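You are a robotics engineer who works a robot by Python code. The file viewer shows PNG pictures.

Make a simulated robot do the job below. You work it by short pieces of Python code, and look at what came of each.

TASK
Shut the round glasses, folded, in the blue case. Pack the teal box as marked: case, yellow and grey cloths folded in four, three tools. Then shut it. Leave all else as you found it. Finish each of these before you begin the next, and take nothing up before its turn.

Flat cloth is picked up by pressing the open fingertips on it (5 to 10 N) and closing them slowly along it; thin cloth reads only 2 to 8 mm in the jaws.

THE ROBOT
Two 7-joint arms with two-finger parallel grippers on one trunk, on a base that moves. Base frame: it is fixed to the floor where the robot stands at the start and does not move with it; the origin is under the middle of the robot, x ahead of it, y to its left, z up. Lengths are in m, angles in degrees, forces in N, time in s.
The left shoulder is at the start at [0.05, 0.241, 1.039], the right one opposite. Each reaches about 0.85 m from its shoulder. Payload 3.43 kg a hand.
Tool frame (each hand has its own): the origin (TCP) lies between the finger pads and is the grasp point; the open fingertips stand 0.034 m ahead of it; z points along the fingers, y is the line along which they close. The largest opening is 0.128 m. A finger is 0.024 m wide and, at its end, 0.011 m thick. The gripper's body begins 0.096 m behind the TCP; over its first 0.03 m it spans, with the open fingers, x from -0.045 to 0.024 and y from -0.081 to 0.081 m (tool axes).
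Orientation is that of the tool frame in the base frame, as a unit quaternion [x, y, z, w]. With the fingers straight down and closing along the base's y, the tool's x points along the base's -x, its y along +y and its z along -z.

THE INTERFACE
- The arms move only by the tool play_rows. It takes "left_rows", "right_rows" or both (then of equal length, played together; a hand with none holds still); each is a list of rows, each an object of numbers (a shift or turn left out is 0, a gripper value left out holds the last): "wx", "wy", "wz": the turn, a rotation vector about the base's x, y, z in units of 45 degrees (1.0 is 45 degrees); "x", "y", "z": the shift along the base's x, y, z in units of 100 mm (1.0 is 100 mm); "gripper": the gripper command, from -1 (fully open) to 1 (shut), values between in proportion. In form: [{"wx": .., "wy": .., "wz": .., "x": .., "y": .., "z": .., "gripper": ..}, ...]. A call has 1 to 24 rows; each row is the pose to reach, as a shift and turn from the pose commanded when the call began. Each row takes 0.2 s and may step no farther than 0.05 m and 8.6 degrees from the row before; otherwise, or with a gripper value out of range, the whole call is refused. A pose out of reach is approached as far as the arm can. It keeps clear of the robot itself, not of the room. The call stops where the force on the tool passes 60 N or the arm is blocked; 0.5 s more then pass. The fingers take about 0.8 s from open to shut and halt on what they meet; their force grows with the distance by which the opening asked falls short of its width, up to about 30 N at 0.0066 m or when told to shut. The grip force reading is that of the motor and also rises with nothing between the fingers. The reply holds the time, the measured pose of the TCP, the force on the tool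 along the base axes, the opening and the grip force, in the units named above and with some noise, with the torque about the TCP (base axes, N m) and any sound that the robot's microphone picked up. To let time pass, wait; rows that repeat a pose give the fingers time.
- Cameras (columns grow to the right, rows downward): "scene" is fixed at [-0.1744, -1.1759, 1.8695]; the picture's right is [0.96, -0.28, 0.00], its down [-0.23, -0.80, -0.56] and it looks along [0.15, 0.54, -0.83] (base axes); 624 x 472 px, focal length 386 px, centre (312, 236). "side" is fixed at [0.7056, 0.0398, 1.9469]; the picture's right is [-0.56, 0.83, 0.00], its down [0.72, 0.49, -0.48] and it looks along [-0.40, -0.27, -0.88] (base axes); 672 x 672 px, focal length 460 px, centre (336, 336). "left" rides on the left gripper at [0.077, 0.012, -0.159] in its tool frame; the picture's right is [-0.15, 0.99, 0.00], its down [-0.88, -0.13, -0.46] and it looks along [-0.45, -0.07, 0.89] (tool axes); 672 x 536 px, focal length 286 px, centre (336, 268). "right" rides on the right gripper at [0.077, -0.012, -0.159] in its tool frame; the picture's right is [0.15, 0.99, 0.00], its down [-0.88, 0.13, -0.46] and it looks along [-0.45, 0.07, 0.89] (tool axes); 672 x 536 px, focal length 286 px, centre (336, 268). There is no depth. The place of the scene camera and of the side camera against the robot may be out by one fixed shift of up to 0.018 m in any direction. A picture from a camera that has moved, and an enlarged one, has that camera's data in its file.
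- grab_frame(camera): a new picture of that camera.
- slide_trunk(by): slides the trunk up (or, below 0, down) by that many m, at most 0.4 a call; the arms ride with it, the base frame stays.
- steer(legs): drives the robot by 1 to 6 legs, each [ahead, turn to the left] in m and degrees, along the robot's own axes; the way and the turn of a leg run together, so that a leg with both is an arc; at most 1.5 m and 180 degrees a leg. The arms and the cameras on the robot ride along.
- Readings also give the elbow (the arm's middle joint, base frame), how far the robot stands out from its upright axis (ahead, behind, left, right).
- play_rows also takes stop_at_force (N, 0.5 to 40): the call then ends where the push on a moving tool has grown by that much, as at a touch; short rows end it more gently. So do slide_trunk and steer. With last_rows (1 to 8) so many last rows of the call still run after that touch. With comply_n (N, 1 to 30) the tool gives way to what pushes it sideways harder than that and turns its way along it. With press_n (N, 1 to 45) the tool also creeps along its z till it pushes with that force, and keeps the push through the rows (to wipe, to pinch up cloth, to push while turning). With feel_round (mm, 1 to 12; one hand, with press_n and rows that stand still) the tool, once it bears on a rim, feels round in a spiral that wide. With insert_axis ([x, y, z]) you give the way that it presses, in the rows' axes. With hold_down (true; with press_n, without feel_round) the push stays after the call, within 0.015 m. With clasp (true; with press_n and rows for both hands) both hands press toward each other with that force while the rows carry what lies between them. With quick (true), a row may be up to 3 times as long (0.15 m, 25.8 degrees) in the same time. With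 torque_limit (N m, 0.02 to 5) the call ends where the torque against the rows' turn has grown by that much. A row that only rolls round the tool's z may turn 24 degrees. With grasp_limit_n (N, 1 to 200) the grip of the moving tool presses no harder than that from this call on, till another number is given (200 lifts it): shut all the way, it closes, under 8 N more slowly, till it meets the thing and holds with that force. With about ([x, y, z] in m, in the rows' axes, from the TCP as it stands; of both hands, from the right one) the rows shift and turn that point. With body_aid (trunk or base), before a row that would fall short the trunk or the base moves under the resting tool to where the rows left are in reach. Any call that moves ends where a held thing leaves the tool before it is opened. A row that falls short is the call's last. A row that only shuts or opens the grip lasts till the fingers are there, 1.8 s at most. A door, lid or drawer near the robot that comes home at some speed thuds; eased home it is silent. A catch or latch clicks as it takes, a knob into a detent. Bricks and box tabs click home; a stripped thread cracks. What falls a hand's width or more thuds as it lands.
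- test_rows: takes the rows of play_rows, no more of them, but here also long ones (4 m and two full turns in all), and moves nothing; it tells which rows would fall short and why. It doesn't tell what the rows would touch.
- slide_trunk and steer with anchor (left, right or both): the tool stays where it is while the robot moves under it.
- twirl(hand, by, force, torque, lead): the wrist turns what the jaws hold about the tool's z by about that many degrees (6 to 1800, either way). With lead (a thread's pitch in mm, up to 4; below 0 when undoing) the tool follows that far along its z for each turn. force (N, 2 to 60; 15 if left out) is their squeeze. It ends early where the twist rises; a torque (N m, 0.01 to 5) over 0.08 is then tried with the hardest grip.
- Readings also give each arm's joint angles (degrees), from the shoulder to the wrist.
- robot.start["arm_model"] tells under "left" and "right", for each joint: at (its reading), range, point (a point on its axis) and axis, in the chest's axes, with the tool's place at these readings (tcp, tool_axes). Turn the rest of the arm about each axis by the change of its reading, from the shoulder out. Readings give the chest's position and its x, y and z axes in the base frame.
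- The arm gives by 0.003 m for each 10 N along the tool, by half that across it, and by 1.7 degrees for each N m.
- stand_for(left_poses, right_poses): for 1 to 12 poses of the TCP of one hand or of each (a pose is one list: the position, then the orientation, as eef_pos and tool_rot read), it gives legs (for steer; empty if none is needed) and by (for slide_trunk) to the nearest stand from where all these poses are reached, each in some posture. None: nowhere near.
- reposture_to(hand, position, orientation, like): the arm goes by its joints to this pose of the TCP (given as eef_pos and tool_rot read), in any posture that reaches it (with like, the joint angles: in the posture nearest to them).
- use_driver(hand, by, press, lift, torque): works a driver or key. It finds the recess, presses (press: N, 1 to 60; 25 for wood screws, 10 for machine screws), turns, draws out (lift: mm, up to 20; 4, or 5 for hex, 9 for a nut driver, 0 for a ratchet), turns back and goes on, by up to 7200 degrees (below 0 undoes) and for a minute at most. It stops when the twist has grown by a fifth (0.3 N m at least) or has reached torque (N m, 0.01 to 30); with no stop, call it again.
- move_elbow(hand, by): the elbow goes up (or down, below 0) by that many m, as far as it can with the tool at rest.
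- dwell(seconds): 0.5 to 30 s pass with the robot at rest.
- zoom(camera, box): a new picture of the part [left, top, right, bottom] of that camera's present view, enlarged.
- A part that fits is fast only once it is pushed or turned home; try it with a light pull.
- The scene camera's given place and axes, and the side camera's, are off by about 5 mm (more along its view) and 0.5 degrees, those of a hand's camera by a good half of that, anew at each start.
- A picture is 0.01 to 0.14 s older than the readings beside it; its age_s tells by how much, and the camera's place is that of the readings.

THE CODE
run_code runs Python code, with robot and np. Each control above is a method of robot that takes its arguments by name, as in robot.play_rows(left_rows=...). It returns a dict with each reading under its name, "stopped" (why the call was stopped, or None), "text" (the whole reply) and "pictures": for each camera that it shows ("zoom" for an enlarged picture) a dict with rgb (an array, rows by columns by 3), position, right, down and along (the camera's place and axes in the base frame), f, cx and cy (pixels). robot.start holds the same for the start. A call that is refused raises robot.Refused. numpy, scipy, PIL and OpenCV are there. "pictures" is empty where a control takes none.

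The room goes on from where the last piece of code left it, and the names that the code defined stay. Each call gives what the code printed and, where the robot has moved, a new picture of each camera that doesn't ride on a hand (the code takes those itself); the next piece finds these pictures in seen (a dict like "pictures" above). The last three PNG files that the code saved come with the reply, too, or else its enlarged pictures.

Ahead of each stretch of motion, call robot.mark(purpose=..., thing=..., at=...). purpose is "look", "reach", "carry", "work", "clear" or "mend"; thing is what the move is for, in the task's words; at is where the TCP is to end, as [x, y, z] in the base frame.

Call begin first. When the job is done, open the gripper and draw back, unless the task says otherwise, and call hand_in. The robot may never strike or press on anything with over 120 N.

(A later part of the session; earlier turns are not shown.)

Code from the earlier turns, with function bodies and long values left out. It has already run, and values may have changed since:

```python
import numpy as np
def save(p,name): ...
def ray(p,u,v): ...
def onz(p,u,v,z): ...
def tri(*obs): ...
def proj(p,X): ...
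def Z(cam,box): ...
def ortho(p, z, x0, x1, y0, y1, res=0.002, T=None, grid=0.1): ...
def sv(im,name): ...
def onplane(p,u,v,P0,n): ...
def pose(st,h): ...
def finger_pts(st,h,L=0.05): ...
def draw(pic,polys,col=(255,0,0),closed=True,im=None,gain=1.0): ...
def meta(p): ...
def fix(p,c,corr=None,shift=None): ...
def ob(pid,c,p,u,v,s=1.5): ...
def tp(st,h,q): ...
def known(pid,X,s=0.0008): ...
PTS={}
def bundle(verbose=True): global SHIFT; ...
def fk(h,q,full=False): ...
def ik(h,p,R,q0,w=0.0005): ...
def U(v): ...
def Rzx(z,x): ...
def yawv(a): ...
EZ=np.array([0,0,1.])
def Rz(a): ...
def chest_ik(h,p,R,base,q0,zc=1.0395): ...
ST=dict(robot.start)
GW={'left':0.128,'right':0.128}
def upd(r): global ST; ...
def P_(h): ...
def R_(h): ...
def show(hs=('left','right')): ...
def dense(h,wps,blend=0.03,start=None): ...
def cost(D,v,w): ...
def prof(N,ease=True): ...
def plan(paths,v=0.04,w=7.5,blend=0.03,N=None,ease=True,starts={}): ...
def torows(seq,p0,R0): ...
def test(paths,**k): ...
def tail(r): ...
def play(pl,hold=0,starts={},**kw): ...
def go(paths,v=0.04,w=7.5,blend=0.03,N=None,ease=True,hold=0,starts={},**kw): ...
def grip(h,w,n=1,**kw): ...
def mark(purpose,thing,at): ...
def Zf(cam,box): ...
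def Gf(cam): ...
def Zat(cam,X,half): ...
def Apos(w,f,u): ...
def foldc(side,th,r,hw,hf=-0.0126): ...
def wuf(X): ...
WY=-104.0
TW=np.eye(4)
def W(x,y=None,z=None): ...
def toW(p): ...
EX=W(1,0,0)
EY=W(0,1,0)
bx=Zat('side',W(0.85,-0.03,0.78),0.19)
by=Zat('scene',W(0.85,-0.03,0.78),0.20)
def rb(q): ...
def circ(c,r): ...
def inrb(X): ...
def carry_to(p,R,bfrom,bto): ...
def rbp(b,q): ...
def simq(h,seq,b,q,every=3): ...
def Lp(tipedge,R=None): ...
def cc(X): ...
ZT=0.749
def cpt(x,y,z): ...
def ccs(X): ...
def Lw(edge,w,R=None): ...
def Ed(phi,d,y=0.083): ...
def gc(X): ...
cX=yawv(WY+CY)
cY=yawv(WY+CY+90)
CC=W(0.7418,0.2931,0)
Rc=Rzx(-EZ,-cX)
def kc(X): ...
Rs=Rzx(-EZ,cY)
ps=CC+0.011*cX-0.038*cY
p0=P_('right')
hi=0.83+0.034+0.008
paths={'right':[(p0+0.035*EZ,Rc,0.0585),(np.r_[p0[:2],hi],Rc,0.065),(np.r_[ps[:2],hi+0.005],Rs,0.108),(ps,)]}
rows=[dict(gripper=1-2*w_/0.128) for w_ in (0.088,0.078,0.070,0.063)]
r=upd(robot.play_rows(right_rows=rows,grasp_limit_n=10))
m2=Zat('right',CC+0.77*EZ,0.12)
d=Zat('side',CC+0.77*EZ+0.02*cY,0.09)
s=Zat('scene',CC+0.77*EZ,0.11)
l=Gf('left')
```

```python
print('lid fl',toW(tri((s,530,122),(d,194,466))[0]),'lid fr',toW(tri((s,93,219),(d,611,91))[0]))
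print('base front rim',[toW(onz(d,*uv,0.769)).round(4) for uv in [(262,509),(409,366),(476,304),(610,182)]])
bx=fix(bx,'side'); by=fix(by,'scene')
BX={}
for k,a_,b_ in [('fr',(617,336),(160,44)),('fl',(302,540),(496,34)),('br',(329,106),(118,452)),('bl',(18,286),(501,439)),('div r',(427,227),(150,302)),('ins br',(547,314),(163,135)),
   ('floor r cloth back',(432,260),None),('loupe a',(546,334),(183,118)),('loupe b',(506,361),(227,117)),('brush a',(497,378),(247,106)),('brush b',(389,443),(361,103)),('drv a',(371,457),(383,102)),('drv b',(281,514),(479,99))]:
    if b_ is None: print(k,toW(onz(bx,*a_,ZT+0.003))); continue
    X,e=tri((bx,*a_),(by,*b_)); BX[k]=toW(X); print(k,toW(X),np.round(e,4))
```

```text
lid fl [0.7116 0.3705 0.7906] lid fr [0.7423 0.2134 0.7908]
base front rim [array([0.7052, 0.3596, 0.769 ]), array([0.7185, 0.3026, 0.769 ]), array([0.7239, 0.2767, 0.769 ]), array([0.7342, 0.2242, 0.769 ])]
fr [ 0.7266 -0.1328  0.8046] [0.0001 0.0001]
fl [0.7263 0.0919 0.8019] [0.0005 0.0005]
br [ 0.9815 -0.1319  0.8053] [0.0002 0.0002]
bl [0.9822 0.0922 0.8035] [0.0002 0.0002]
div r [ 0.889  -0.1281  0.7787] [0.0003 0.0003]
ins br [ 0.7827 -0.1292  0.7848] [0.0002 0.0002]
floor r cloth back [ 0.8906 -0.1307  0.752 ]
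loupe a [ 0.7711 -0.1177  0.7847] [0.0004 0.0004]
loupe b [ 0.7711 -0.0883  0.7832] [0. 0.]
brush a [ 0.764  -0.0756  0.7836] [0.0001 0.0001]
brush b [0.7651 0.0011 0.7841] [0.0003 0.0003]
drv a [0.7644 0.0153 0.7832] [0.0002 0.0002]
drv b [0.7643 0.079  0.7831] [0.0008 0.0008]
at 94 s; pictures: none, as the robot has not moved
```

```python
CY=11.5; cX=yawv(WY+CY); cY=yawv(WY+CY+90); CC=W(0.7474,0.2950,0); Rs=Rzx(-EZ,cY)
p0=P_('right'); pp=CC-0.012*cX
mark('reach','blue case',pp+(0.808+0.034)*EZ)
go({'right':[(p0+0.01*EZ,Rs,0.072),(np.r_[p0[:2],0.815+0.034],Rs,0.072),(pp+(0.822+0.034)*EZ,Rs,0.0),(pp+(0.808+0.034)*EZ,)]},v=0.022,blend=0.012,hold=1,grasp_limit_n=25); show(['right'])
d=Zat('side',CC+0.77*EZ+0.0*cY,0.11); sv(draw(d,[],gain=1.3),'a.png')
mark('work','blue case',pp+(0.785+0.034)*EZ)
r=go({'right':[(pp+(0.782+0.034)*EZ,Rs,0.0)]},v=0.004,stop_at_force=10); show(['right']); print(tail(r))
d=Zat('side',CC+0.77*EZ+0.0*cY,0.11); sv(draw(d,[],gain=1.3),'b.png')
```

```text
t 95.9 stopped None base [0.1795, -0.2025, -83.4] chest z 1.0406
right [0.1064, -0.7845, 0.8417] z [-0.006  0.002 -1.   ] x [ 0.999 -0.042 -0.006] w 0.0259 gf 0.1 F [-0.2, -2.7, -0.1] q [105.7, 19.1, -111.5, 66.0, -69.9, 82.0, -38.5]
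>> None ["right joints allow a turn about the tool's z of: [220.0, -130.0]", 'heard: click']
t 98.5 stopped None base [0.1795, -0.2025, -83.5] chest z 1.0406
right [0.1059, -0.7847, 0.8191] z [-0.    -0.004 -1.   ] x [ 0.999 -0.048  0.   ] w 0.0 gf 23.3 F [-0.6, 0.6, 5.8] q [103.6, 19.5, -112.1, 66.9, -71.2, 79.3, -37.7]
["right joints allow a turn about the tool's z of: [220.0, -130.0]", 'heard: click']
at 99 s; pictures: scene, side, a.png, b.png
```

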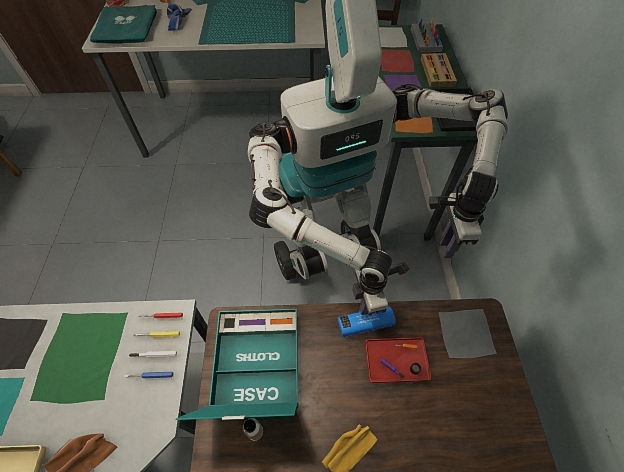

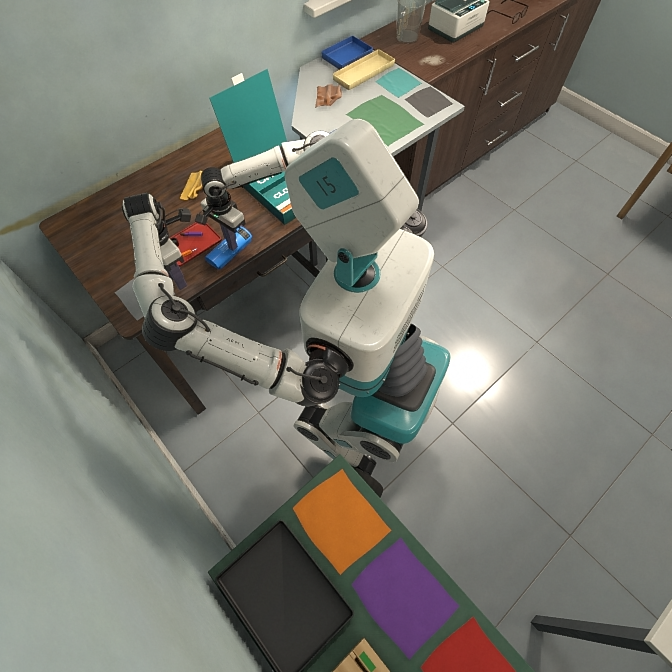

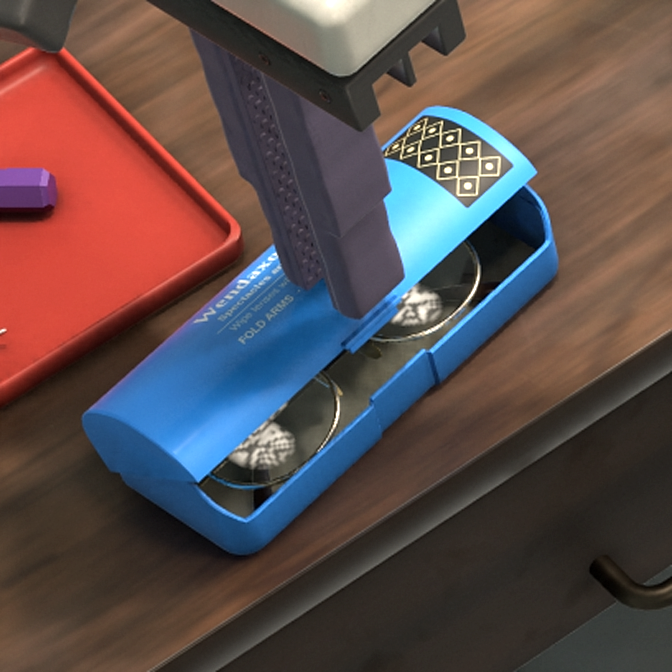

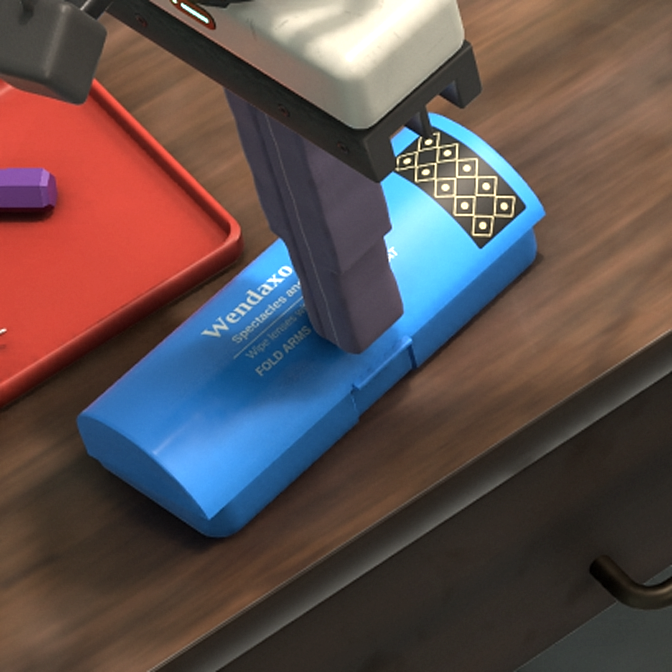

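```python
fl=onz(d,210,518,0.7698); fr=onz(d,546,213,0.7698); print(toW(fl),toW(fr))
cY=U(fl-fr); cX=np.cross(cY,EZ); CC=(fl+fr)/2+0.0288*cX; CC[2]=0; print(toW(CC),np.degrees(np.arctan2(*toW(cX)[1::-1])))
Rs=Rzx(-EZ,cY); pk=CC-0.027*cY+(ZT+0.014+0.034)*EZ
p0=P_('right')
mark('clear','blue case',pk+0.035*EZ)
go({'right':[(p0+0.016*EZ,Rs,0.01),(pk+0.036*EZ,Rs,0.078)]},v=0.012,blend=0.008,hold=1); show(['right'])
m2=Zat('right',CC+0.77*EZ,0.12); sv(draw(m2,finger_pts(ST,'right'),gain=1.3),'a.png')
d=Zat('side',CC+0.77*EZ,0.11); sv(draw(d,[],gain=1.3),'b.png')
y1=Zat('side',W(1.09,0.22,0.76),0.11); y2=Zat('scene',W(1.09,0.22,0.76),0.12); sv(draw(y1,[],gain=1.2),'c.png')
```

```text
[0.7132 0.3695 0.7698] [0.744  0.2131 0.7698]
[0.7568 0.2968 0.    ] 11.14754165920161
t 100.0 stopped None base [0.1795, -0.2025, -83.4] chest z 1.0406
right [0.0775, -0.8052, 0.8297] z [ 0.002  0.004 -1.   ] x [ 0.999 -0.048  0.002] w 0.0781 gf 0.0 F [1.3, 0.6, -0.9] q [103.4, 20.8, -111.4, 61.5, -70.7, 81.9, -43.9]
at 100 s; pictures: scene, side, a.png, b.png, c.png
```

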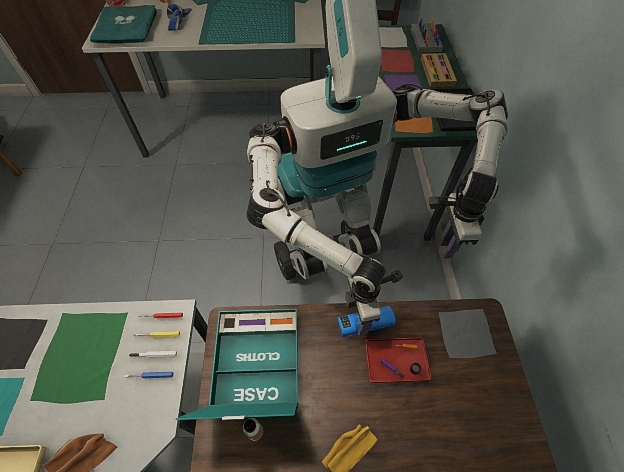

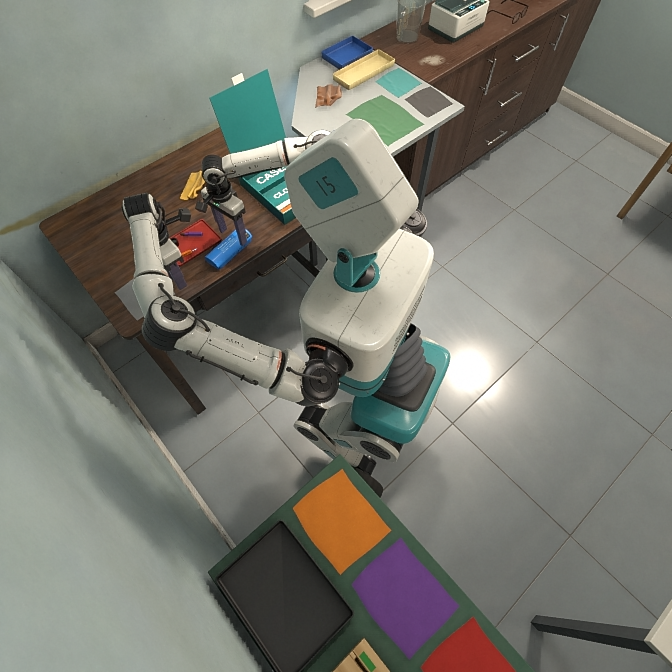

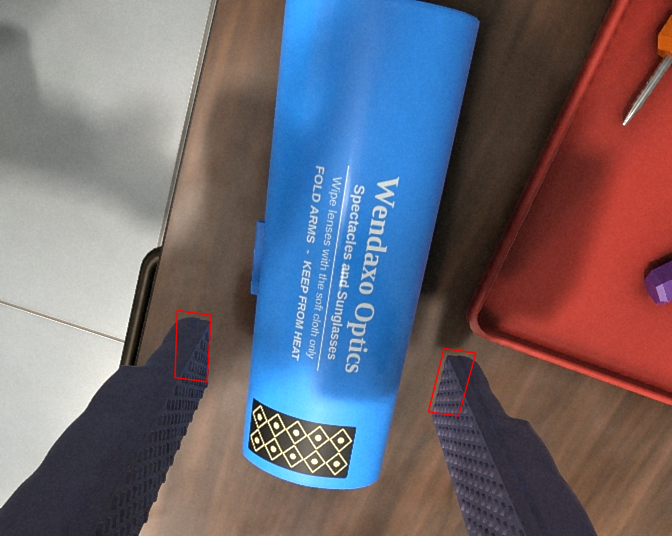

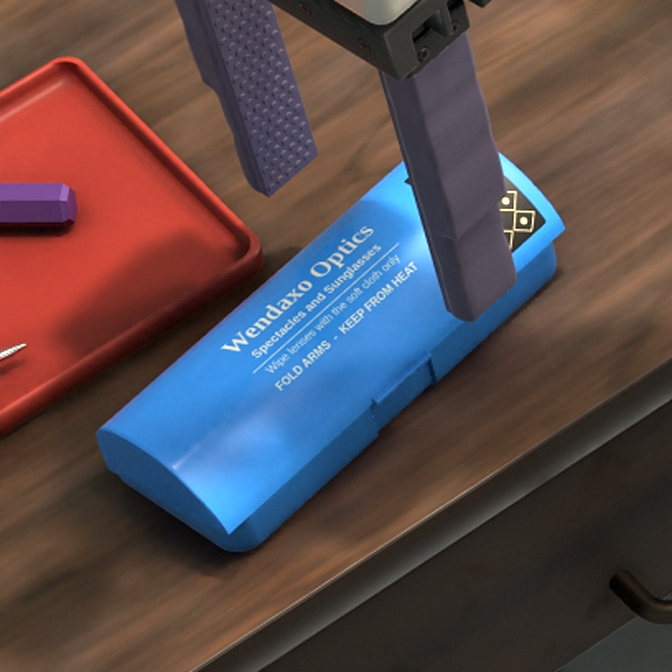

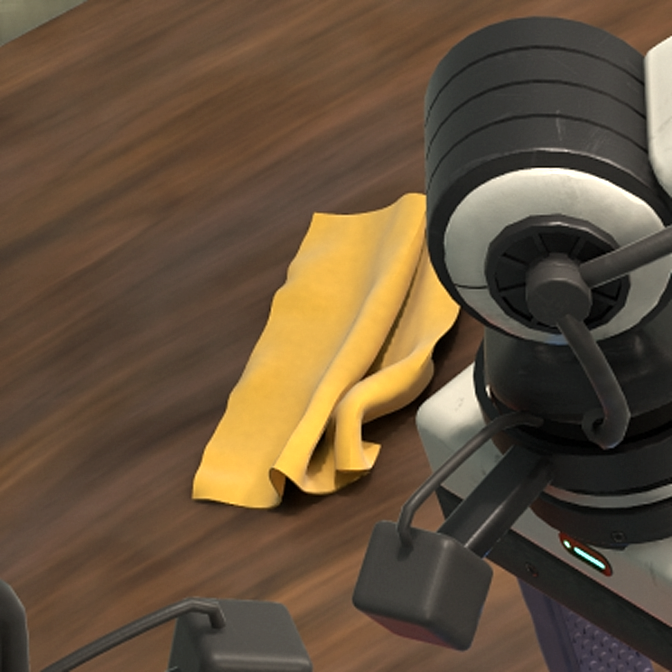

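```python
fl=onz(d,231,533,0.7698); fr=onz(d,566,229,0.7698); print(toW(fl),toW(fr))
cY=U(fl-fr); cX=np.cross(cY,EZ); CC=(fl+fr)/2+0.0295*cX; CC[2]=0; print(toW(CC))
def kc(X): q=X-CC; return np.array([q@cX,q@cY,X[2]]).round(4)
print([kc(onz(m2,*uv,0.7698)) for uv in [(243,455),(381,478),(251,294),(258,222),(478,15)]])
Rs=Rzx(-EZ,cY); pk=CC-0.0285*cY+(ZT+0.0135+0.034)*EZ
mark('reach','blue case',pk)
go({'right':[(pk,Rs,0.074)]},v=0.014)
grip('right',0.0,1,grasp_limit_n=15); show(['right'])
m2=Zat('right',CC+0.77*EZ,0.12); sv(draw(m2,[],gain=1.3),'a.png')
d=Zat('side',CC+0.77*EZ,0.11); sv(draw(d,[],gain=1.3),'b.png')
```

```text
[0.7129 0.3692 0.7698] [0.7435 0.2133 0.7698]
[0.7571 0.297  0.    ]
[array([-0.0265, -0.0823,  0.7698]), array([ 0.0322, -0.0847,  0.7698]), array([-0.0293, -0.0141,  0.7698]), array([-0.0292,  0.0116,  0.7698]), array([0.0307, 0.0815, 0.7698])]
t 102.6 stopped None base [0.1795, -0.2025, -83.4] chest z 1.0406
right [0.077, -0.8045, 0.7968] z [-0.002 -0.006 -1.   ] x [ 0.999 -0.048 -0.002] w 0.0576 gf 13.9 F [-0.5, 0.3, -0.2] q [100.5, 21.1, -112.4, 62.7, -72.7, 78.3, -42.9]
at 103 s; pictures: scene, side, a.png, b.png
```

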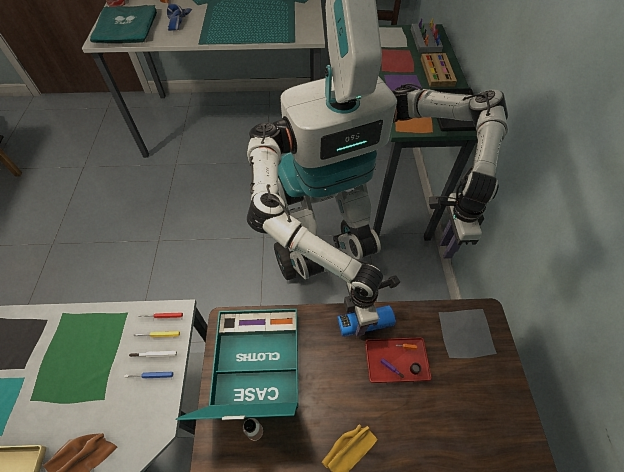

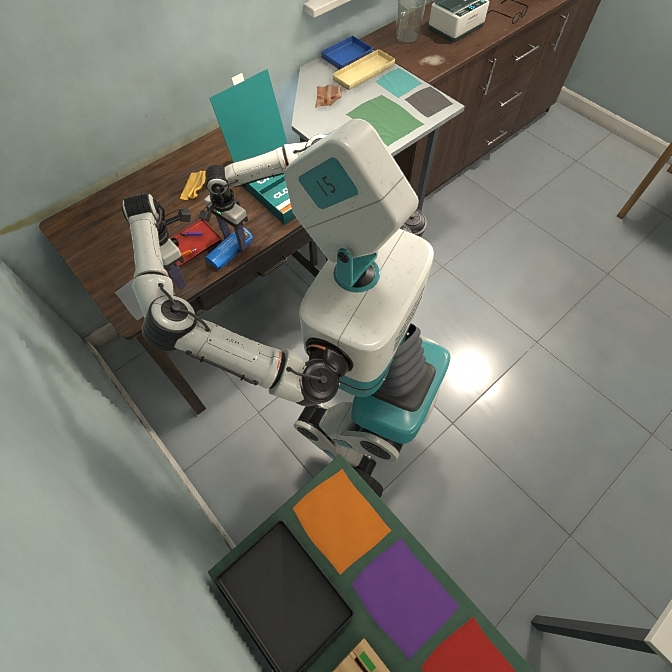

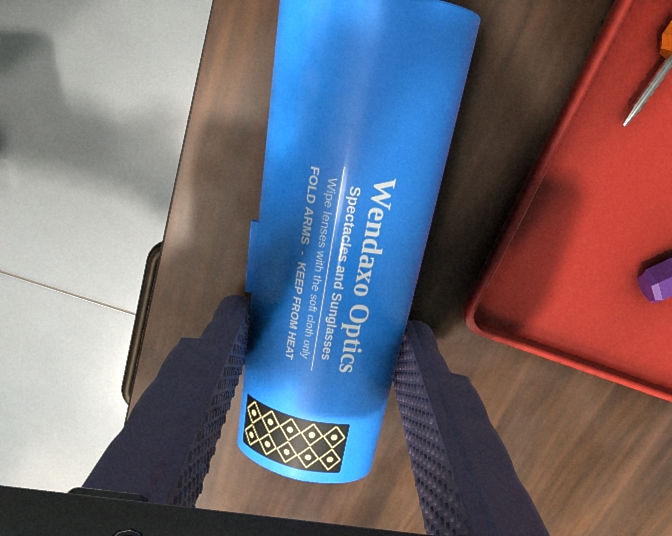

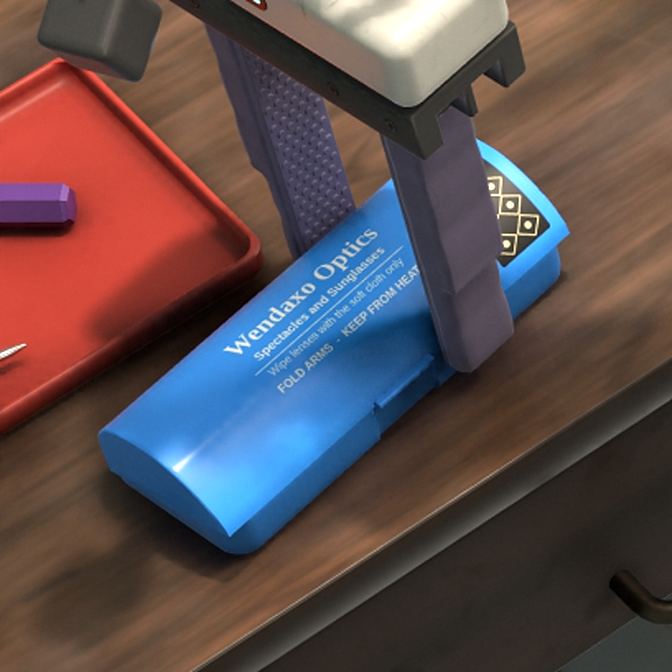

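```python
bp=ST['robot x, y, heading']; hw=bp[2]-WY; bw=toW([bp[0],bp[1],0]); Lg=0.338
ch=Lg*np.sinc(np.radians(hw)/2/np.pi); bw2=bw+ch*np.array([np.cos(np.radians(hw/2)),np.sin(np.radians(hw/2)),0]); print(bw2,hw)
b2=W(bw2); base2=(b2[0],b2[1],WY)
tl=np.radians(7); Rbox=Rzx(EX*np.sin(tl)-EZ*np.cos(tl),EY)
pover=W(0.895,-0.049,0.895)
pre,Rpre=carry_to(pover,Rbox,base2,bp); print(toW(pre))
p0=P_('right')
paths={'right':[(p0+0.08*EZ,Rs),(pre,Rpre)]}
test(paths)
mark('carry','blue case',pover)
go(paths,v=0.035,blend=0.04)
r=upd(robot.steer(legs=[[Lg,-hw]])); print(tail(r)); show(); bp=ST['robot x, y, heading']; print(toW([bp[0],bp[1],0]),bp[2]-WY,toW(P_('right')),toW(P_('left')))
m2=Gf('right'); sv(draw(m2,[],gain=1.2),'a.png')
l=Gf('left'); sv(draw(l,[],gain=1.2),'b.png')
```

```text
[0.4838 0.2833 0.    ] 20.599999999999994
[0.6548 0.0568 0.895 ]
test 9 rows: every row is in reach
[]
t 107.5 stopped None base [0.1588, -0.5345, -104.7] chest z 1.041
left [0.1317, -1.087, 0.9608] z [ 0.001  0.004 -1.   ] x [-0.824  0.567  0.001] w 0.0301 gf 0.1 F [0.5, -1.0, -0.1] q [119.7, 16.6, -112.3, 66.5, -59.0, 90.6, -65.7]
right [-0.2682, -0.8499, 0.8945] z [-0.027 -0.115 -0.993] x [ 0.968 -0.25   0.003] w 0.0573 gf 13.7 F [-0.2, -1.1, 0.0] q [125.4, 69.7, -114.2, 115.7, -80.1, 88.3, -46.3]
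[0.4802 0.2834 0.    ] -0.7000000000000028 [ 0.8895 -0.0546  0.8945] [1.0229 0.3908 0.9608]
at 107 s; pictures: scene, side, a.png, b.png
```

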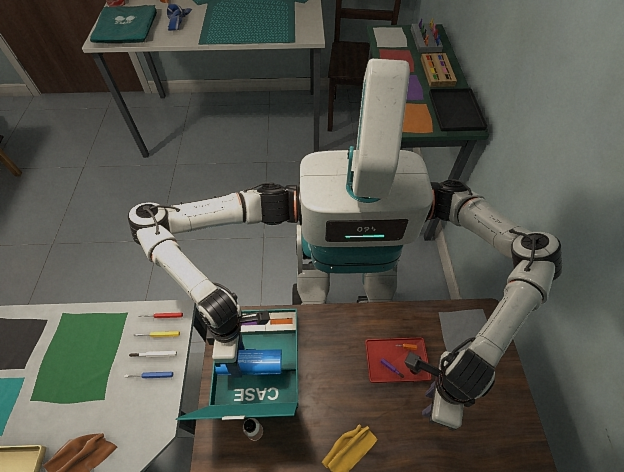

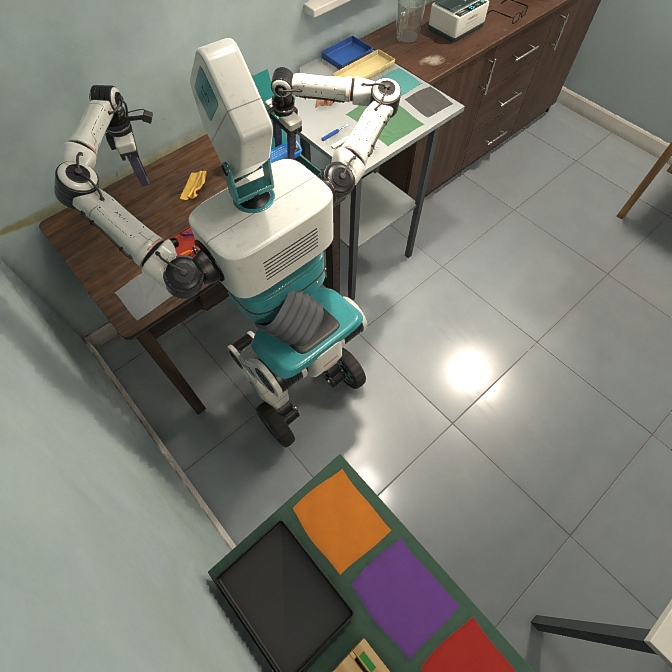

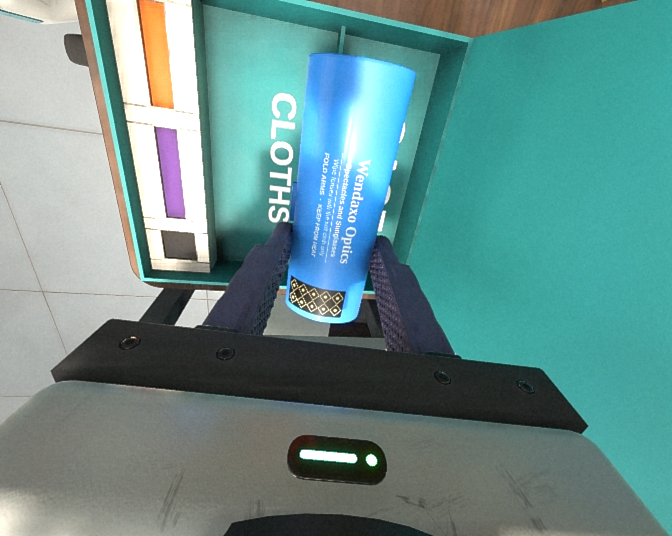

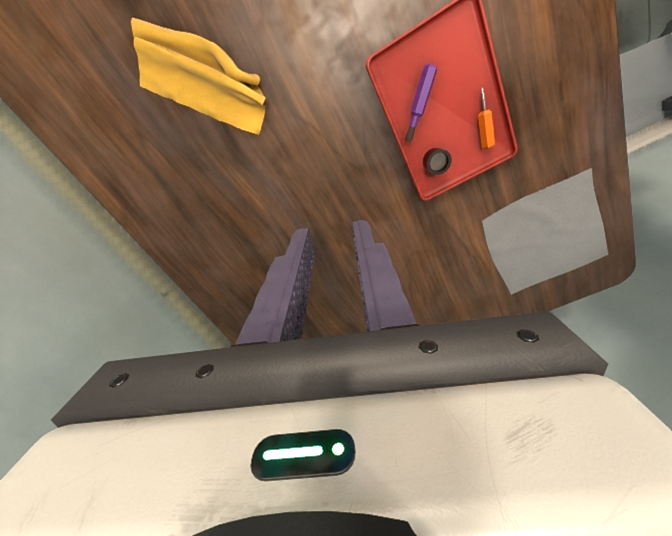

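```python
rb1=Zf('right',[70,0,490,335]); sv(draw(rb1,[W(v) for v in BX.values()],gain=0.85),'a.png')
lb1=Zf('left',[350,0,650,300]); sv(draw(lb1,[PTS[k] for k in('gc1','gc2','gc3','gc4','ot')],gain=1.0),'b.png')
ly1=Zf('left',[110,0,290,150]); sv(ly1['rgb'],'c.png')
```

```text
at 107 s; pictures: a.png, b.png, c.png
```

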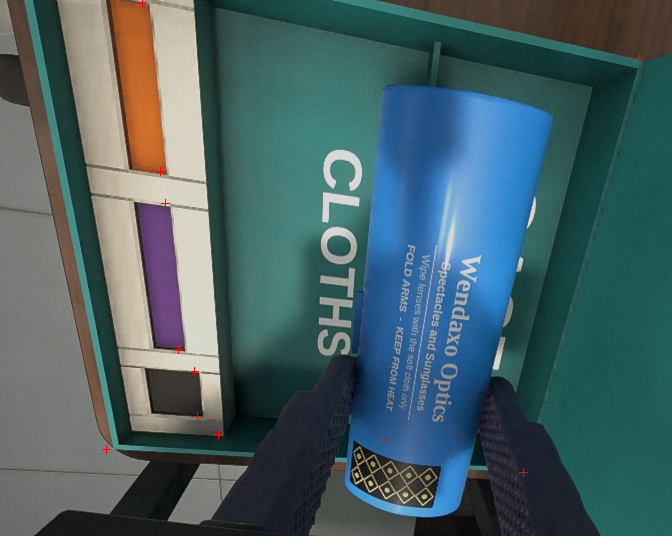

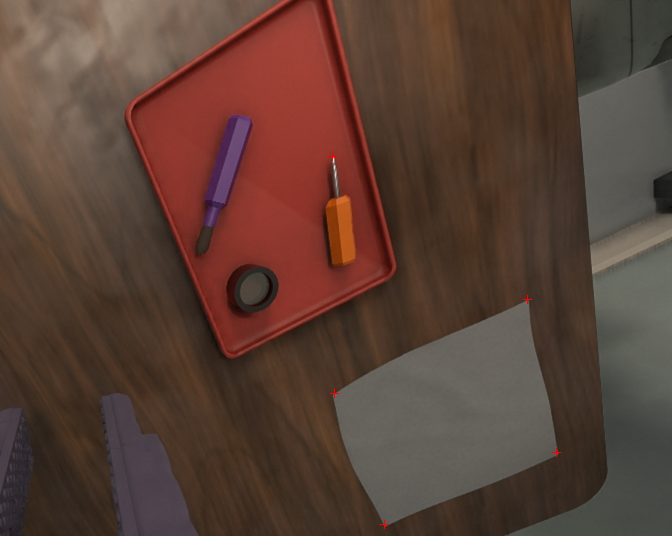

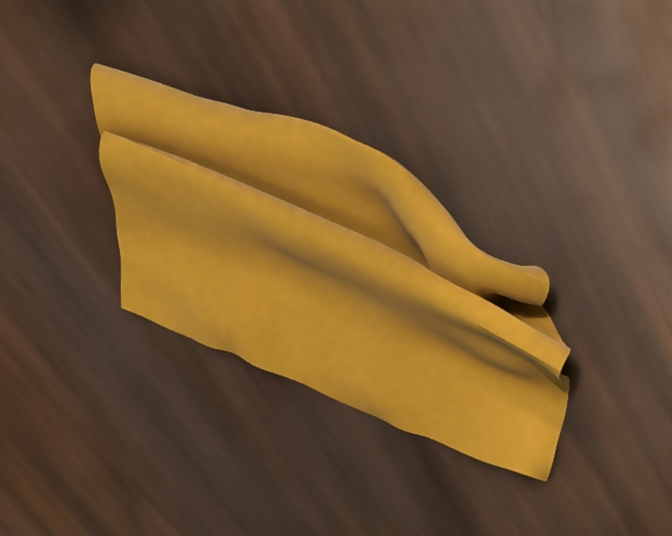

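```python
for k,a_,b_,r_ in [('Bfr',(617,336),(160,44),(112,449)),('Bbl',(18,286),(501,439),(645,58)),('Bins',(547,314),(163,135),(223,436)),('Bla',(546,334),(183,118),(202,416)),('Blb',(506,361),(227,117),(199,372)),
   ('Bba',(497,378),(247,106),(185,350)),('Bbb',(389,443),(361,103),(171,205)),('Bda',(371,457),(383,102),(167,174)),('Bdb',(281,514),(479,99),(150,4))]:
    ob(k,'side',bx,*a_,2); ob(k,'scene',by,*b_,2); ob(k,'right',rb1,*r_,1.2)
for k,uv in dict(gc1=(528,300),gc2=(558,455),gc3=(385,526),gc4=(334,394),ot=(333,158)).items(): ob(k,'left',lb1,*uv,1.5)
bundle()
for k in('Bfr','Bbl','Bins','Bla','Blb','Bba','Bbb','Bda','Bdb','bbl','bl1','bl2','gc1','gc2','gc3','gc4'): print(k,toW(PTS[k]))
rb1=fix(rb1,'right'); bx=fix(bx,'side'); by=fix(by,'scene')
print('divider top', [toW(onz(rb1,*uv,0.7785)) for uv in [(434,42),(441,43)]], toW(tri((rb1,437,42),(by,495,293))[0]), toW(tri((bx,427,227),(by,150,302))[0]))
print('rear floor corner',toW(onz(rb1,592,86,ZT+0.003)),'rear top inner',toW(onz(rb1,638,68,0.803)), 'cloth floor corner',toW(onz(rb1,215,9,ZT+0.003)))
```

```text
shift [ 0.0072 -0.0021 -0.0089]
scene [0.826  0.1467 4.7397] [-0.1506 -0.077   0.0597]
side [-0.697  -0.3105  0.5446] [ 0.1392 -0.2585 -0.0319]
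left [ 2.157   1.3751 -0.603 ] [-0.1762  0.015  -0.0053]
right [ 2.2804  0.0845 -1.7884] [-0.0412  0.064  -0.1586]
large: [('lab_br', 'scene', array([ 3.3, -0.2])), ('lidfl', 'scene', array([-2.6,  2.4])), ('tabl', 'left', array([4. , 2.4])), ('tabl', 'left', array([-2.6, -1.8]))]
Bfr [ 0.7283 -0.133   0.8039]
Bbl [0.984  0.0926 0.8036]
Bins [ 0.7846 -0.13    0.7844]
Bla [ 0.7728 -0.1178  0.7839]
Blb [ 0.7729 -0.0887  0.7825]
Bba [ 0.7661 -0.0759  0.7824]
Bbb [0.7669 0.001  0.7833]
Bda [0.7661 0.0148 0.7823]
Bdb [0.7661 0.0791 0.7824]
bbl [ 0.9839 -0.1325  0.804 ]
bl1 [ 1.0525 -0.1328  1.0525]
bl2 [1.0527 0.0922 1.0528]
gc1 [0.7321 0.5239 0.7494]
gc2 [0.7267 0.6608 0.7503]
gc3 [0.8637 0.6628 0.7494]
gc4 [0.8691 0.525  0.7498]
divider top [array([0.89  , 0.088 , 0.7785]), array([0.8933, 0.0882, 0.7785])] [0.8919 0.0889 0.775 ] [ 0.8909 -0.1283  0.7783]
rear floor corner [0.9832 0.0901 0.752 ] rear top inner [0.9824 0.0889 0.803 ] cloth floor corner [0.785  0.0887 0.752 ]
at 107 s; pictures: none, as the robot has not moved
```

```python
pb=W(0.9343,-0.0495,0.8027)
mark('carry','blue case',pb)
go({'right':[(pb+W(-0.001,0,0.062),Rbox),(pb+0.028*EZ,)]},v=0.022,blend=0.02); show(['right'])
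m2=Zat('right',W(0.935,-0.02,0.78),0.14); sv(draw(m2,[],gain=0.9),'a.png')
s=Zat('scene',W(0.92,-0.02,0.78),0.14); sv(draw(s,[],gain=1.3),'b.png')
```

```text
t 108.9 stopped None base [0.1587, -0.535, -104.7] chest z 1.041
right [-0.2742, -0.8947, 0.8303] z [-0.029 -0.121 -0.992] x [ 0.97  -0.242  0.001] w 0.0573 gf 14.3 F [0.8, 1.2, -0.2] q [114.8, 63.6, -116.3, 108.5, -85.7, 77.7, -47.9]
at 109 s; pictures: scene, side, a.png, b.png
```

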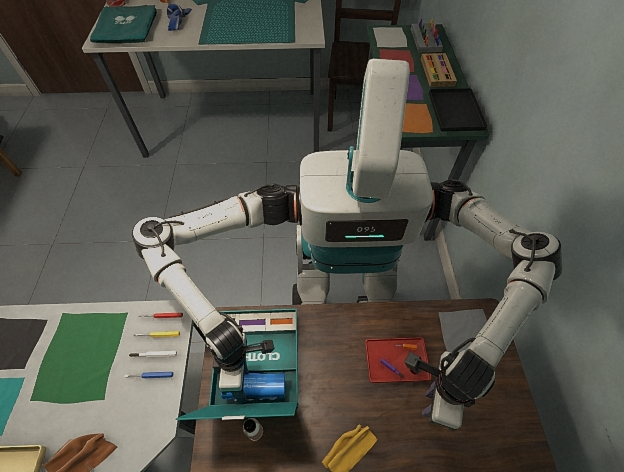

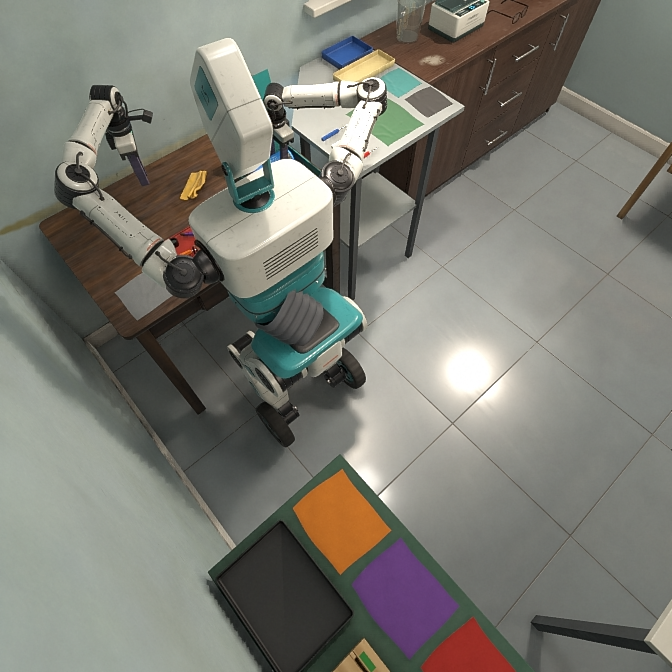

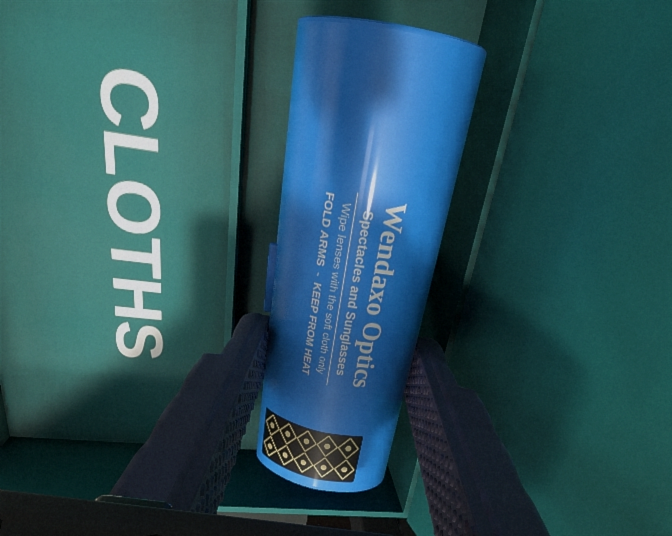

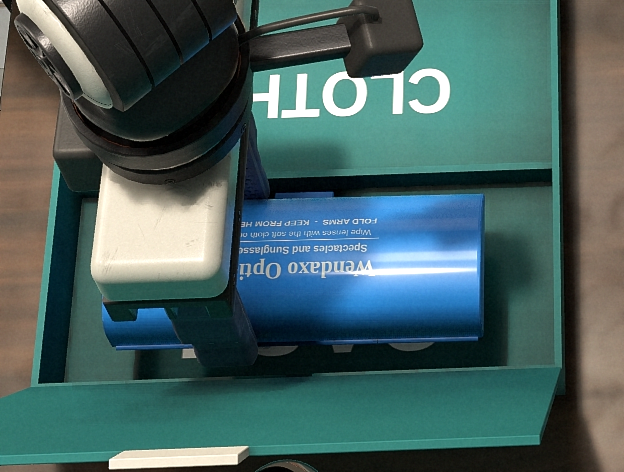

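```python
print('divider',[toW(onz(m2,*uv,0.777)) for uv in[(235,200),(241,200)]],'rear wall',[toW(onz(m2,*uv,0.803)) for uv in [(465,300),(500,130)]])
print('fingers',toW(tp(ST,'right',[0,-0.0396,0.034])),toW(tp(ST,'right',[0,0.0396,0.034])))
r=go({'right':[(pb,Rbox)]},v=0.006,stop_at_force=6); show(['right'])
mark('clear','blue case',pb+0.1*EZ)
grip('right',0.0635,1); show(['right'])
m2=Zat('right',W(0.935,-0.02,0.78),0.14); sv(draw(m2,[],gain=0.9),'a.png')
s=Zat('scene',W(0.92,-0.02,0.78),0.14); sv(draw(s,[],gain=1.3),'b.png')
```

```text
divider [array([0.8925, 0.0005, 0.777 ]), array([0.8947, 0.0009, 0.777 ])] rear wall [array([ 0.9845, -0.0212,  0.803 ]), array([0.9809, 0.0385, 0.803 ])]
fingers [ 0.8994 -0.0495  0.7916] [ 0.978  -0.0496  0.8015]
t 110.6 stopped None base [0.1587, -0.535, -104.7] chest z 1.0411
right [-0.2742, -0.8946, 0.8034] z [-0.03  -0.117 -0.993] x [ 0.97  -0.243 -0.001] w 0.0573 gf 14.0 F [-0.2, -0.9, 0.1] q [113.4, 63.0, -119.6, 108.6, -87.6, 73.5, -47.2]
t 111.3 stopped None base [0.1587, -0.535, -104.7] chest z 1.0411
right [-0.2742, -0.8946, 0.8034] z [-0.03  -0.117 -0.993] x [ 0.97  -0.243 -0.001] w 0.0634 gf 0.1 F [-0.2, -0.8, -0.2] q [113.4, 63.0, -119.6, 108.6, -87.6, 73.5, -47.2]
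at 111 s; pictures: scene, side, a.png, b.png
```

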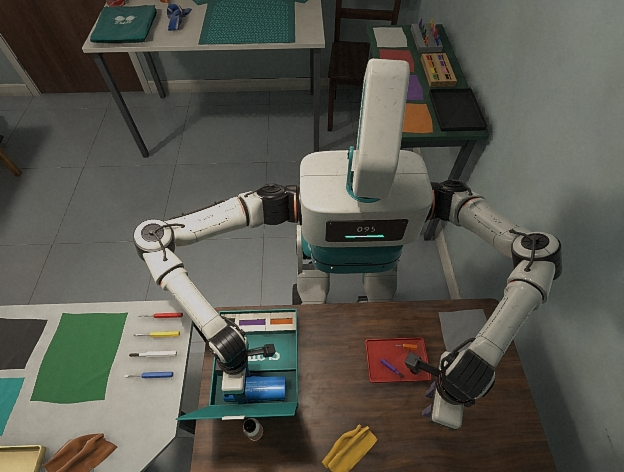

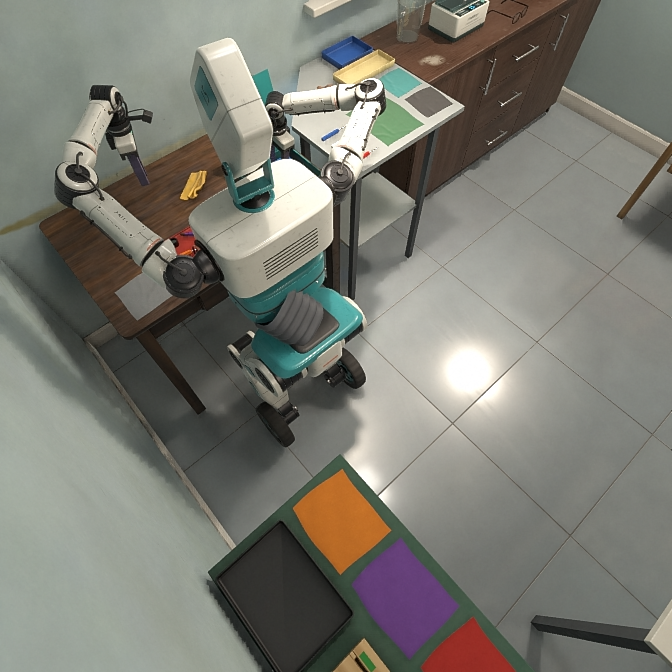

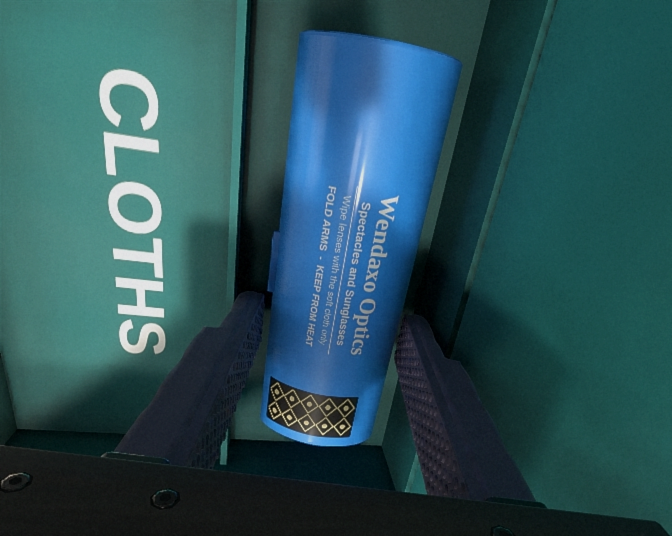

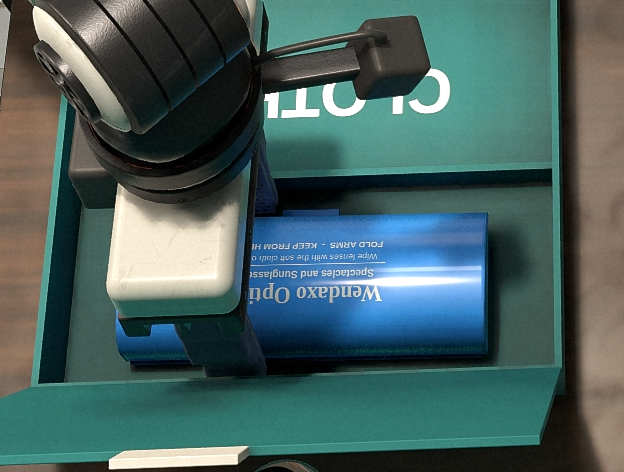

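```python
YC=W(1.09,0.22,0.755)
y1=Zat('side',YC,0.10); y2=Zat('scene',YC,0.11); y3=Zat('left',YC,0.12)
sv(draw(y1,[],gain=1.1),'a.png'); sv(draw(y2,[],gain=1.3),'b.png'); sv(ortho(y3,0.753,1.0,1.19,0.11,0.33,0.00035,TW,0.02),'c.png')
```

```text
at 111 s; pictures: a.png, b.png, c.png
```

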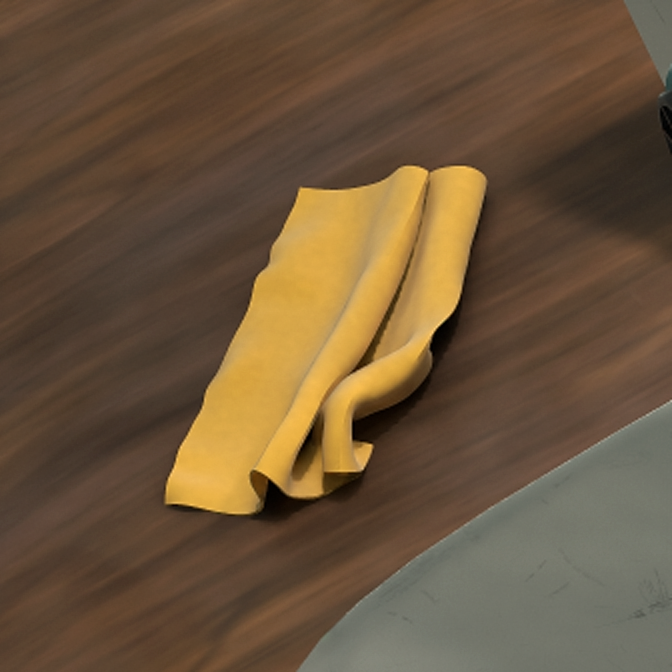

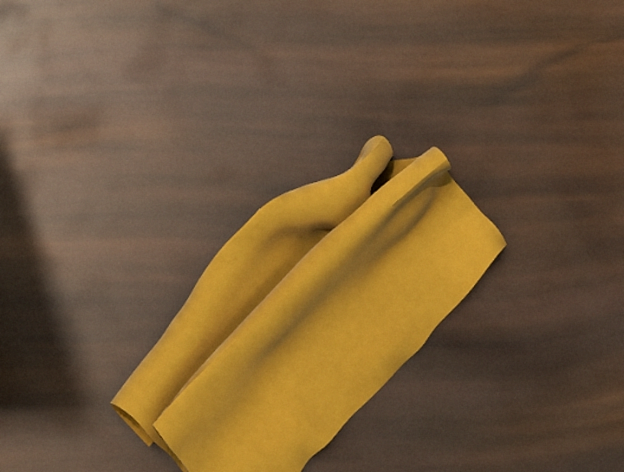

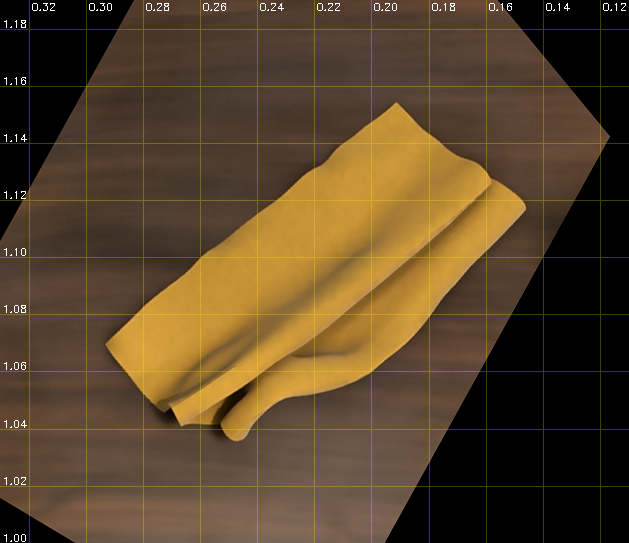

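```python
A1=onz(y3,*proj(y3,W(1.069,0.293,0.753)),0.753)
ca,e1_=tri((y1,165,503),(y2,507,244),(ly1,547,481)); cb,e2_=tri((y1,301,187),(ly1,122,307)); print(toW(ca),np.round(e1_,4),toW(cb),np.round(e2_,4))
print('pleat top',toW(tri((y1,255,471),(y2,436,148),(ly1,569,351))[0]))
bp=ST['robot x, y, heading']; fw=yawv(bp[2]); DR=0.045
base3=(bp[0]+DR*fw[0],bp[1]+DR*fw[1],bp[2])
ed=cb-ca; ed[2]=0; ed=U(ed); nf=np.cross(EZ,ed); print('flap normal',toW(nf))
mid=(ca+cb)/2-0.016*nf; mid[2]=ZT; print(toW(mid))
Rd0=Rzx(-EZ,nf)
q=ST['right_joint angles']
for p,R in [(W(0.93,0.21,0.9),Rzx(-EZ,yawv(WY+70))),(mid+0.036*EZ,Rd0),(W(1.115,0.30,0.785),Rzx(-EZ,yawv(WY+75))),(W(1.085,0.40,0.785),Rzx(-EZ,yawv(WY+100)))]:
    q,e,a,el=chest_ik('right',p,R,base3,q); print(q.round(0),round(e,4),toW(el))
```

```text
[1.0701 0.2928 0.7509] [0.0003 0.0003 0.0005] [1.1536 0.1911 0.7536] [0.0001 0.0001]
pleat top [1.0405 0.2702 0.7709]
flap normal [0.7731 0.6343 0.    ]
[1.0995 0.2318 0.749 ]
[ 121.   23. -109.  104.  -63.   79.    3.] 0.0 [ 0.8248 -0.0675  1.1853]
[ 100.    3. -116.   55.  -66.   76.    6.] 0.0001 [0.8799 0.0364 1.0862]
[  94.  -13. -113.   29.  -67.   82.  -36.] 0.0001 [0.8716 0.1251 1.0542]
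[ 89. -22. -94.  27. -88.  83. -52.] 0.0036 [0.8543 0.1724 1.0323]
at 111 s; pictures: none, as the robot has not moved
```

```python
def after(bp,Lg,da):
    ch=Lg*np.sinc(np.radians(da)/2/np.pi); f=yawv(bp[2]+da/2); return (bp[0]+ch*f[0],bp[1]+ch*f[1],bp[2]+da)
base3=after(bp,0.045,10); print(toW([base3[0],base3[1],0]))
def RV(yaw): return Rzx(-EZ,yawv(WY+yaw))
q=ST['right_joint angles']
for p,R in [(W(0.93,0.21,0.9),RV(70)),(mid+0.036*EZ,Rd0),(W(1.12,0.30,0.785),RV(75)),(W(1.09,0.40,0.785),RV(100)),(W(1.09,0.3,0.86),RV(20)),(W(1.09,0.3,0.86),RV(-40))]:
    q,e,a,el=chest_ik('right',p,R,base3,q); print(q.round(0),round(e,4),toW(el))
def Rpinch(side,yaw=0,out=12,lean=0):
    # side +1 left hand, -1 right hand; crease along yaw+90; lean>0: hand leans back toward the robot
    X=yawv(WY+yaw); Y=yawv(WY+yaw+90); o=np.radians(out); l=np.radians(lean)
    dn=-EZ*np.cos(l)+X*np.sin(l); z=dn*np.cos(o)-side*Y*np.sin(o); return Rzx(z,side*Y)
ql=ST['left_joint angles']
for p,R in [(W(1.0,0.6,0.93),RV(-50)),(W(1.0,0.6,0.93),RV(10)),(W(1.05,0.5,0.9),RV(50))]:
    ql,e,a,el=chest_ik('left',p,R,base3,ql); print('L',ql.round(0),round(e,4),toW(el))
for X_,z_,ln in [(1.09,0.75,0),(1.09,0.81,0),(1.0,0.76,40)]:
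    for h,sd in(('right',-1),('left',1)):
        R=Rpinch(sd,0,12,ln); p=W(X_,0.345+sd*0.044,z_)-R.apply([0,0,.034])
        r_=chest_ik(h,p,R,base3,q if h=='right' else ql); print(h,r_[0].round(0),round(r_[1],4),round(r_[2],1),toW(r_[3]))
        if h=='right': q=r_[0]
        else: ql=r_[0]
```

```text
[0.5255 0.2868 0.    ]
[ 125.   37. -113.  114.  -64.   79.    9.] 0.0 [ 0.8546 -0.0773  1.1829]
[ 105.   21. -120.   72.  -68.   72.   14.] 0.0 [0.9138 0.0109 1.1061]
[  99.    8. -115.   54.  -68.   77.  -24.] 0.0001 [0.9207 0.0827 1.0812]
[  96.   -8. -112.   40.  -69.   80.  -45.] 0.0001 [0.9029 0.1681 1.0642]
[ 113.    9. -122.   64.  -57.   77.   34.] 0.0001 [0.9035 0.0712 1.151 ]
[ 117.    6. -131.   64.  -47.   73.   91.] 0.0 [0.8942 0.0847 1.1706]
L [ 126.   34. -124.   82.  -59.   84.  -22.] 0.0 [0.7282 0.7261 1.1884]
L [ 132.   30. -134.   82.  -52.   79.   35.] 0.0 [0.7239 0.7092 1.2128]
L [ 126.   11. -137.   69.  -42.   74.   77.] 0.0 [0.7832 0.6194 1.2064]
right [ 115.   11. -141.   73.  -37.   51.  132.] 0.0 0.1 [0.9023 0.0574 1.155 ]
left [ 108.   -1. -139.   54.  -31.   61.  112.] 0.0 0.0 [0.8343 0.5617 1.1209]
right [ 121.   12. -139.   73.  -35.   57.  132.] 0.0 0.0 [0.8888 0.0505 1.1841]
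left [ 114.   -1. -137.   54.  -29.   67.  112.] 0.0 0.0 [0.8243 0.5629 1.151 ]
right [ 134.    8. -146.  114.  -75.   26.  171.] 0.0089 25.3 [0.8507 0.0649 1.2404]
left [  74.   36.  -89.  125. -143.   72.  171.] 0.0001 0.3 [0.7581 0.737  0.9657]
at 111 s; pictures: none, as the robot has not moved
```

```python
pdr=mid+(0.034+0.05)*EZ
pre,Rpre=carry_to(pdr,Rd0,base3,bp); preL,RpreL=carry_to(W(1.0,0.60,0.93),RV(-10),base3,bp); print(toW(pre),toW(preL))
p0,R0=pose(ST,'right')
paths={'right':[(p0-0.05*R0.apply([0,0,1]),R0,0.0635),(W(0.90,-0.04,0.90),R0,0.07),(W(0.92,0.19,0.90),RV(65),0.09),(pre,Rpre,0.092)],'left':[(preL,RpreL,0.036)]}
test(paths,blend=0.05)
mark('reach','yellow cloth',pdr)
go(paths,blend=0.05)
r=upd(robot.steer(legs=[[0.045,10]])); print(tail(r)); show(); bp=ST['robot x, y, heading']; print(toW([bp[0],bp[1],0]),bp[2]-WY,toW(P_('right')),toW(P_('left')),ST['stands out'])
m2=Zat('right',YC,0.13); sv(draw(m2,finger_pts(ST,'right')+[ca,cb],gain=1.1),'a.png')
```

```text
[1.0364 0.1296 0.833 ] [1.0024 0.5095 0.93  ]
test 13 rows: every row is in reach
>> None ["left joints allow a turn about the tool's z of: [190.0, -160.0]", "right joints allow a turn about the tool's z of: [170.0, -190.0]"]
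[]
t 116.5 stopped None base [0.1462, -0.5772, -94.7] chest z 1.0408
left [0.3394, -1.115, 0.9297] z [ 0.003  0.002 -1.   ] x [-0.411 -0.912 -0.003] w 0.0358 gf 0.1 F [0.1, -1.0, 0.1] q [127.0, 33.5, -125.7, 82.0, -58.1, 83.1, 17.2]
right [-0.0415, -1.122, 0.8322] z [ 0.004 -0.    -1.   ] x [ 0.428 -0.904  0.002] w 0.0925 gf 0.1 F [0.7, -1.4, -0.6] q [108.1, 21.5, -116.1, 71.9, -67.4, 77.7, 14.1]
[0.5247 0.2815 0.    ] 9.299999999999997 [1.0987 0.2312 0.8322] [0.9998 0.5991 0.9297] [0.64, 0.28, 0.47, 0.41]
at 117 s; pictures: scene, side, a.png
```

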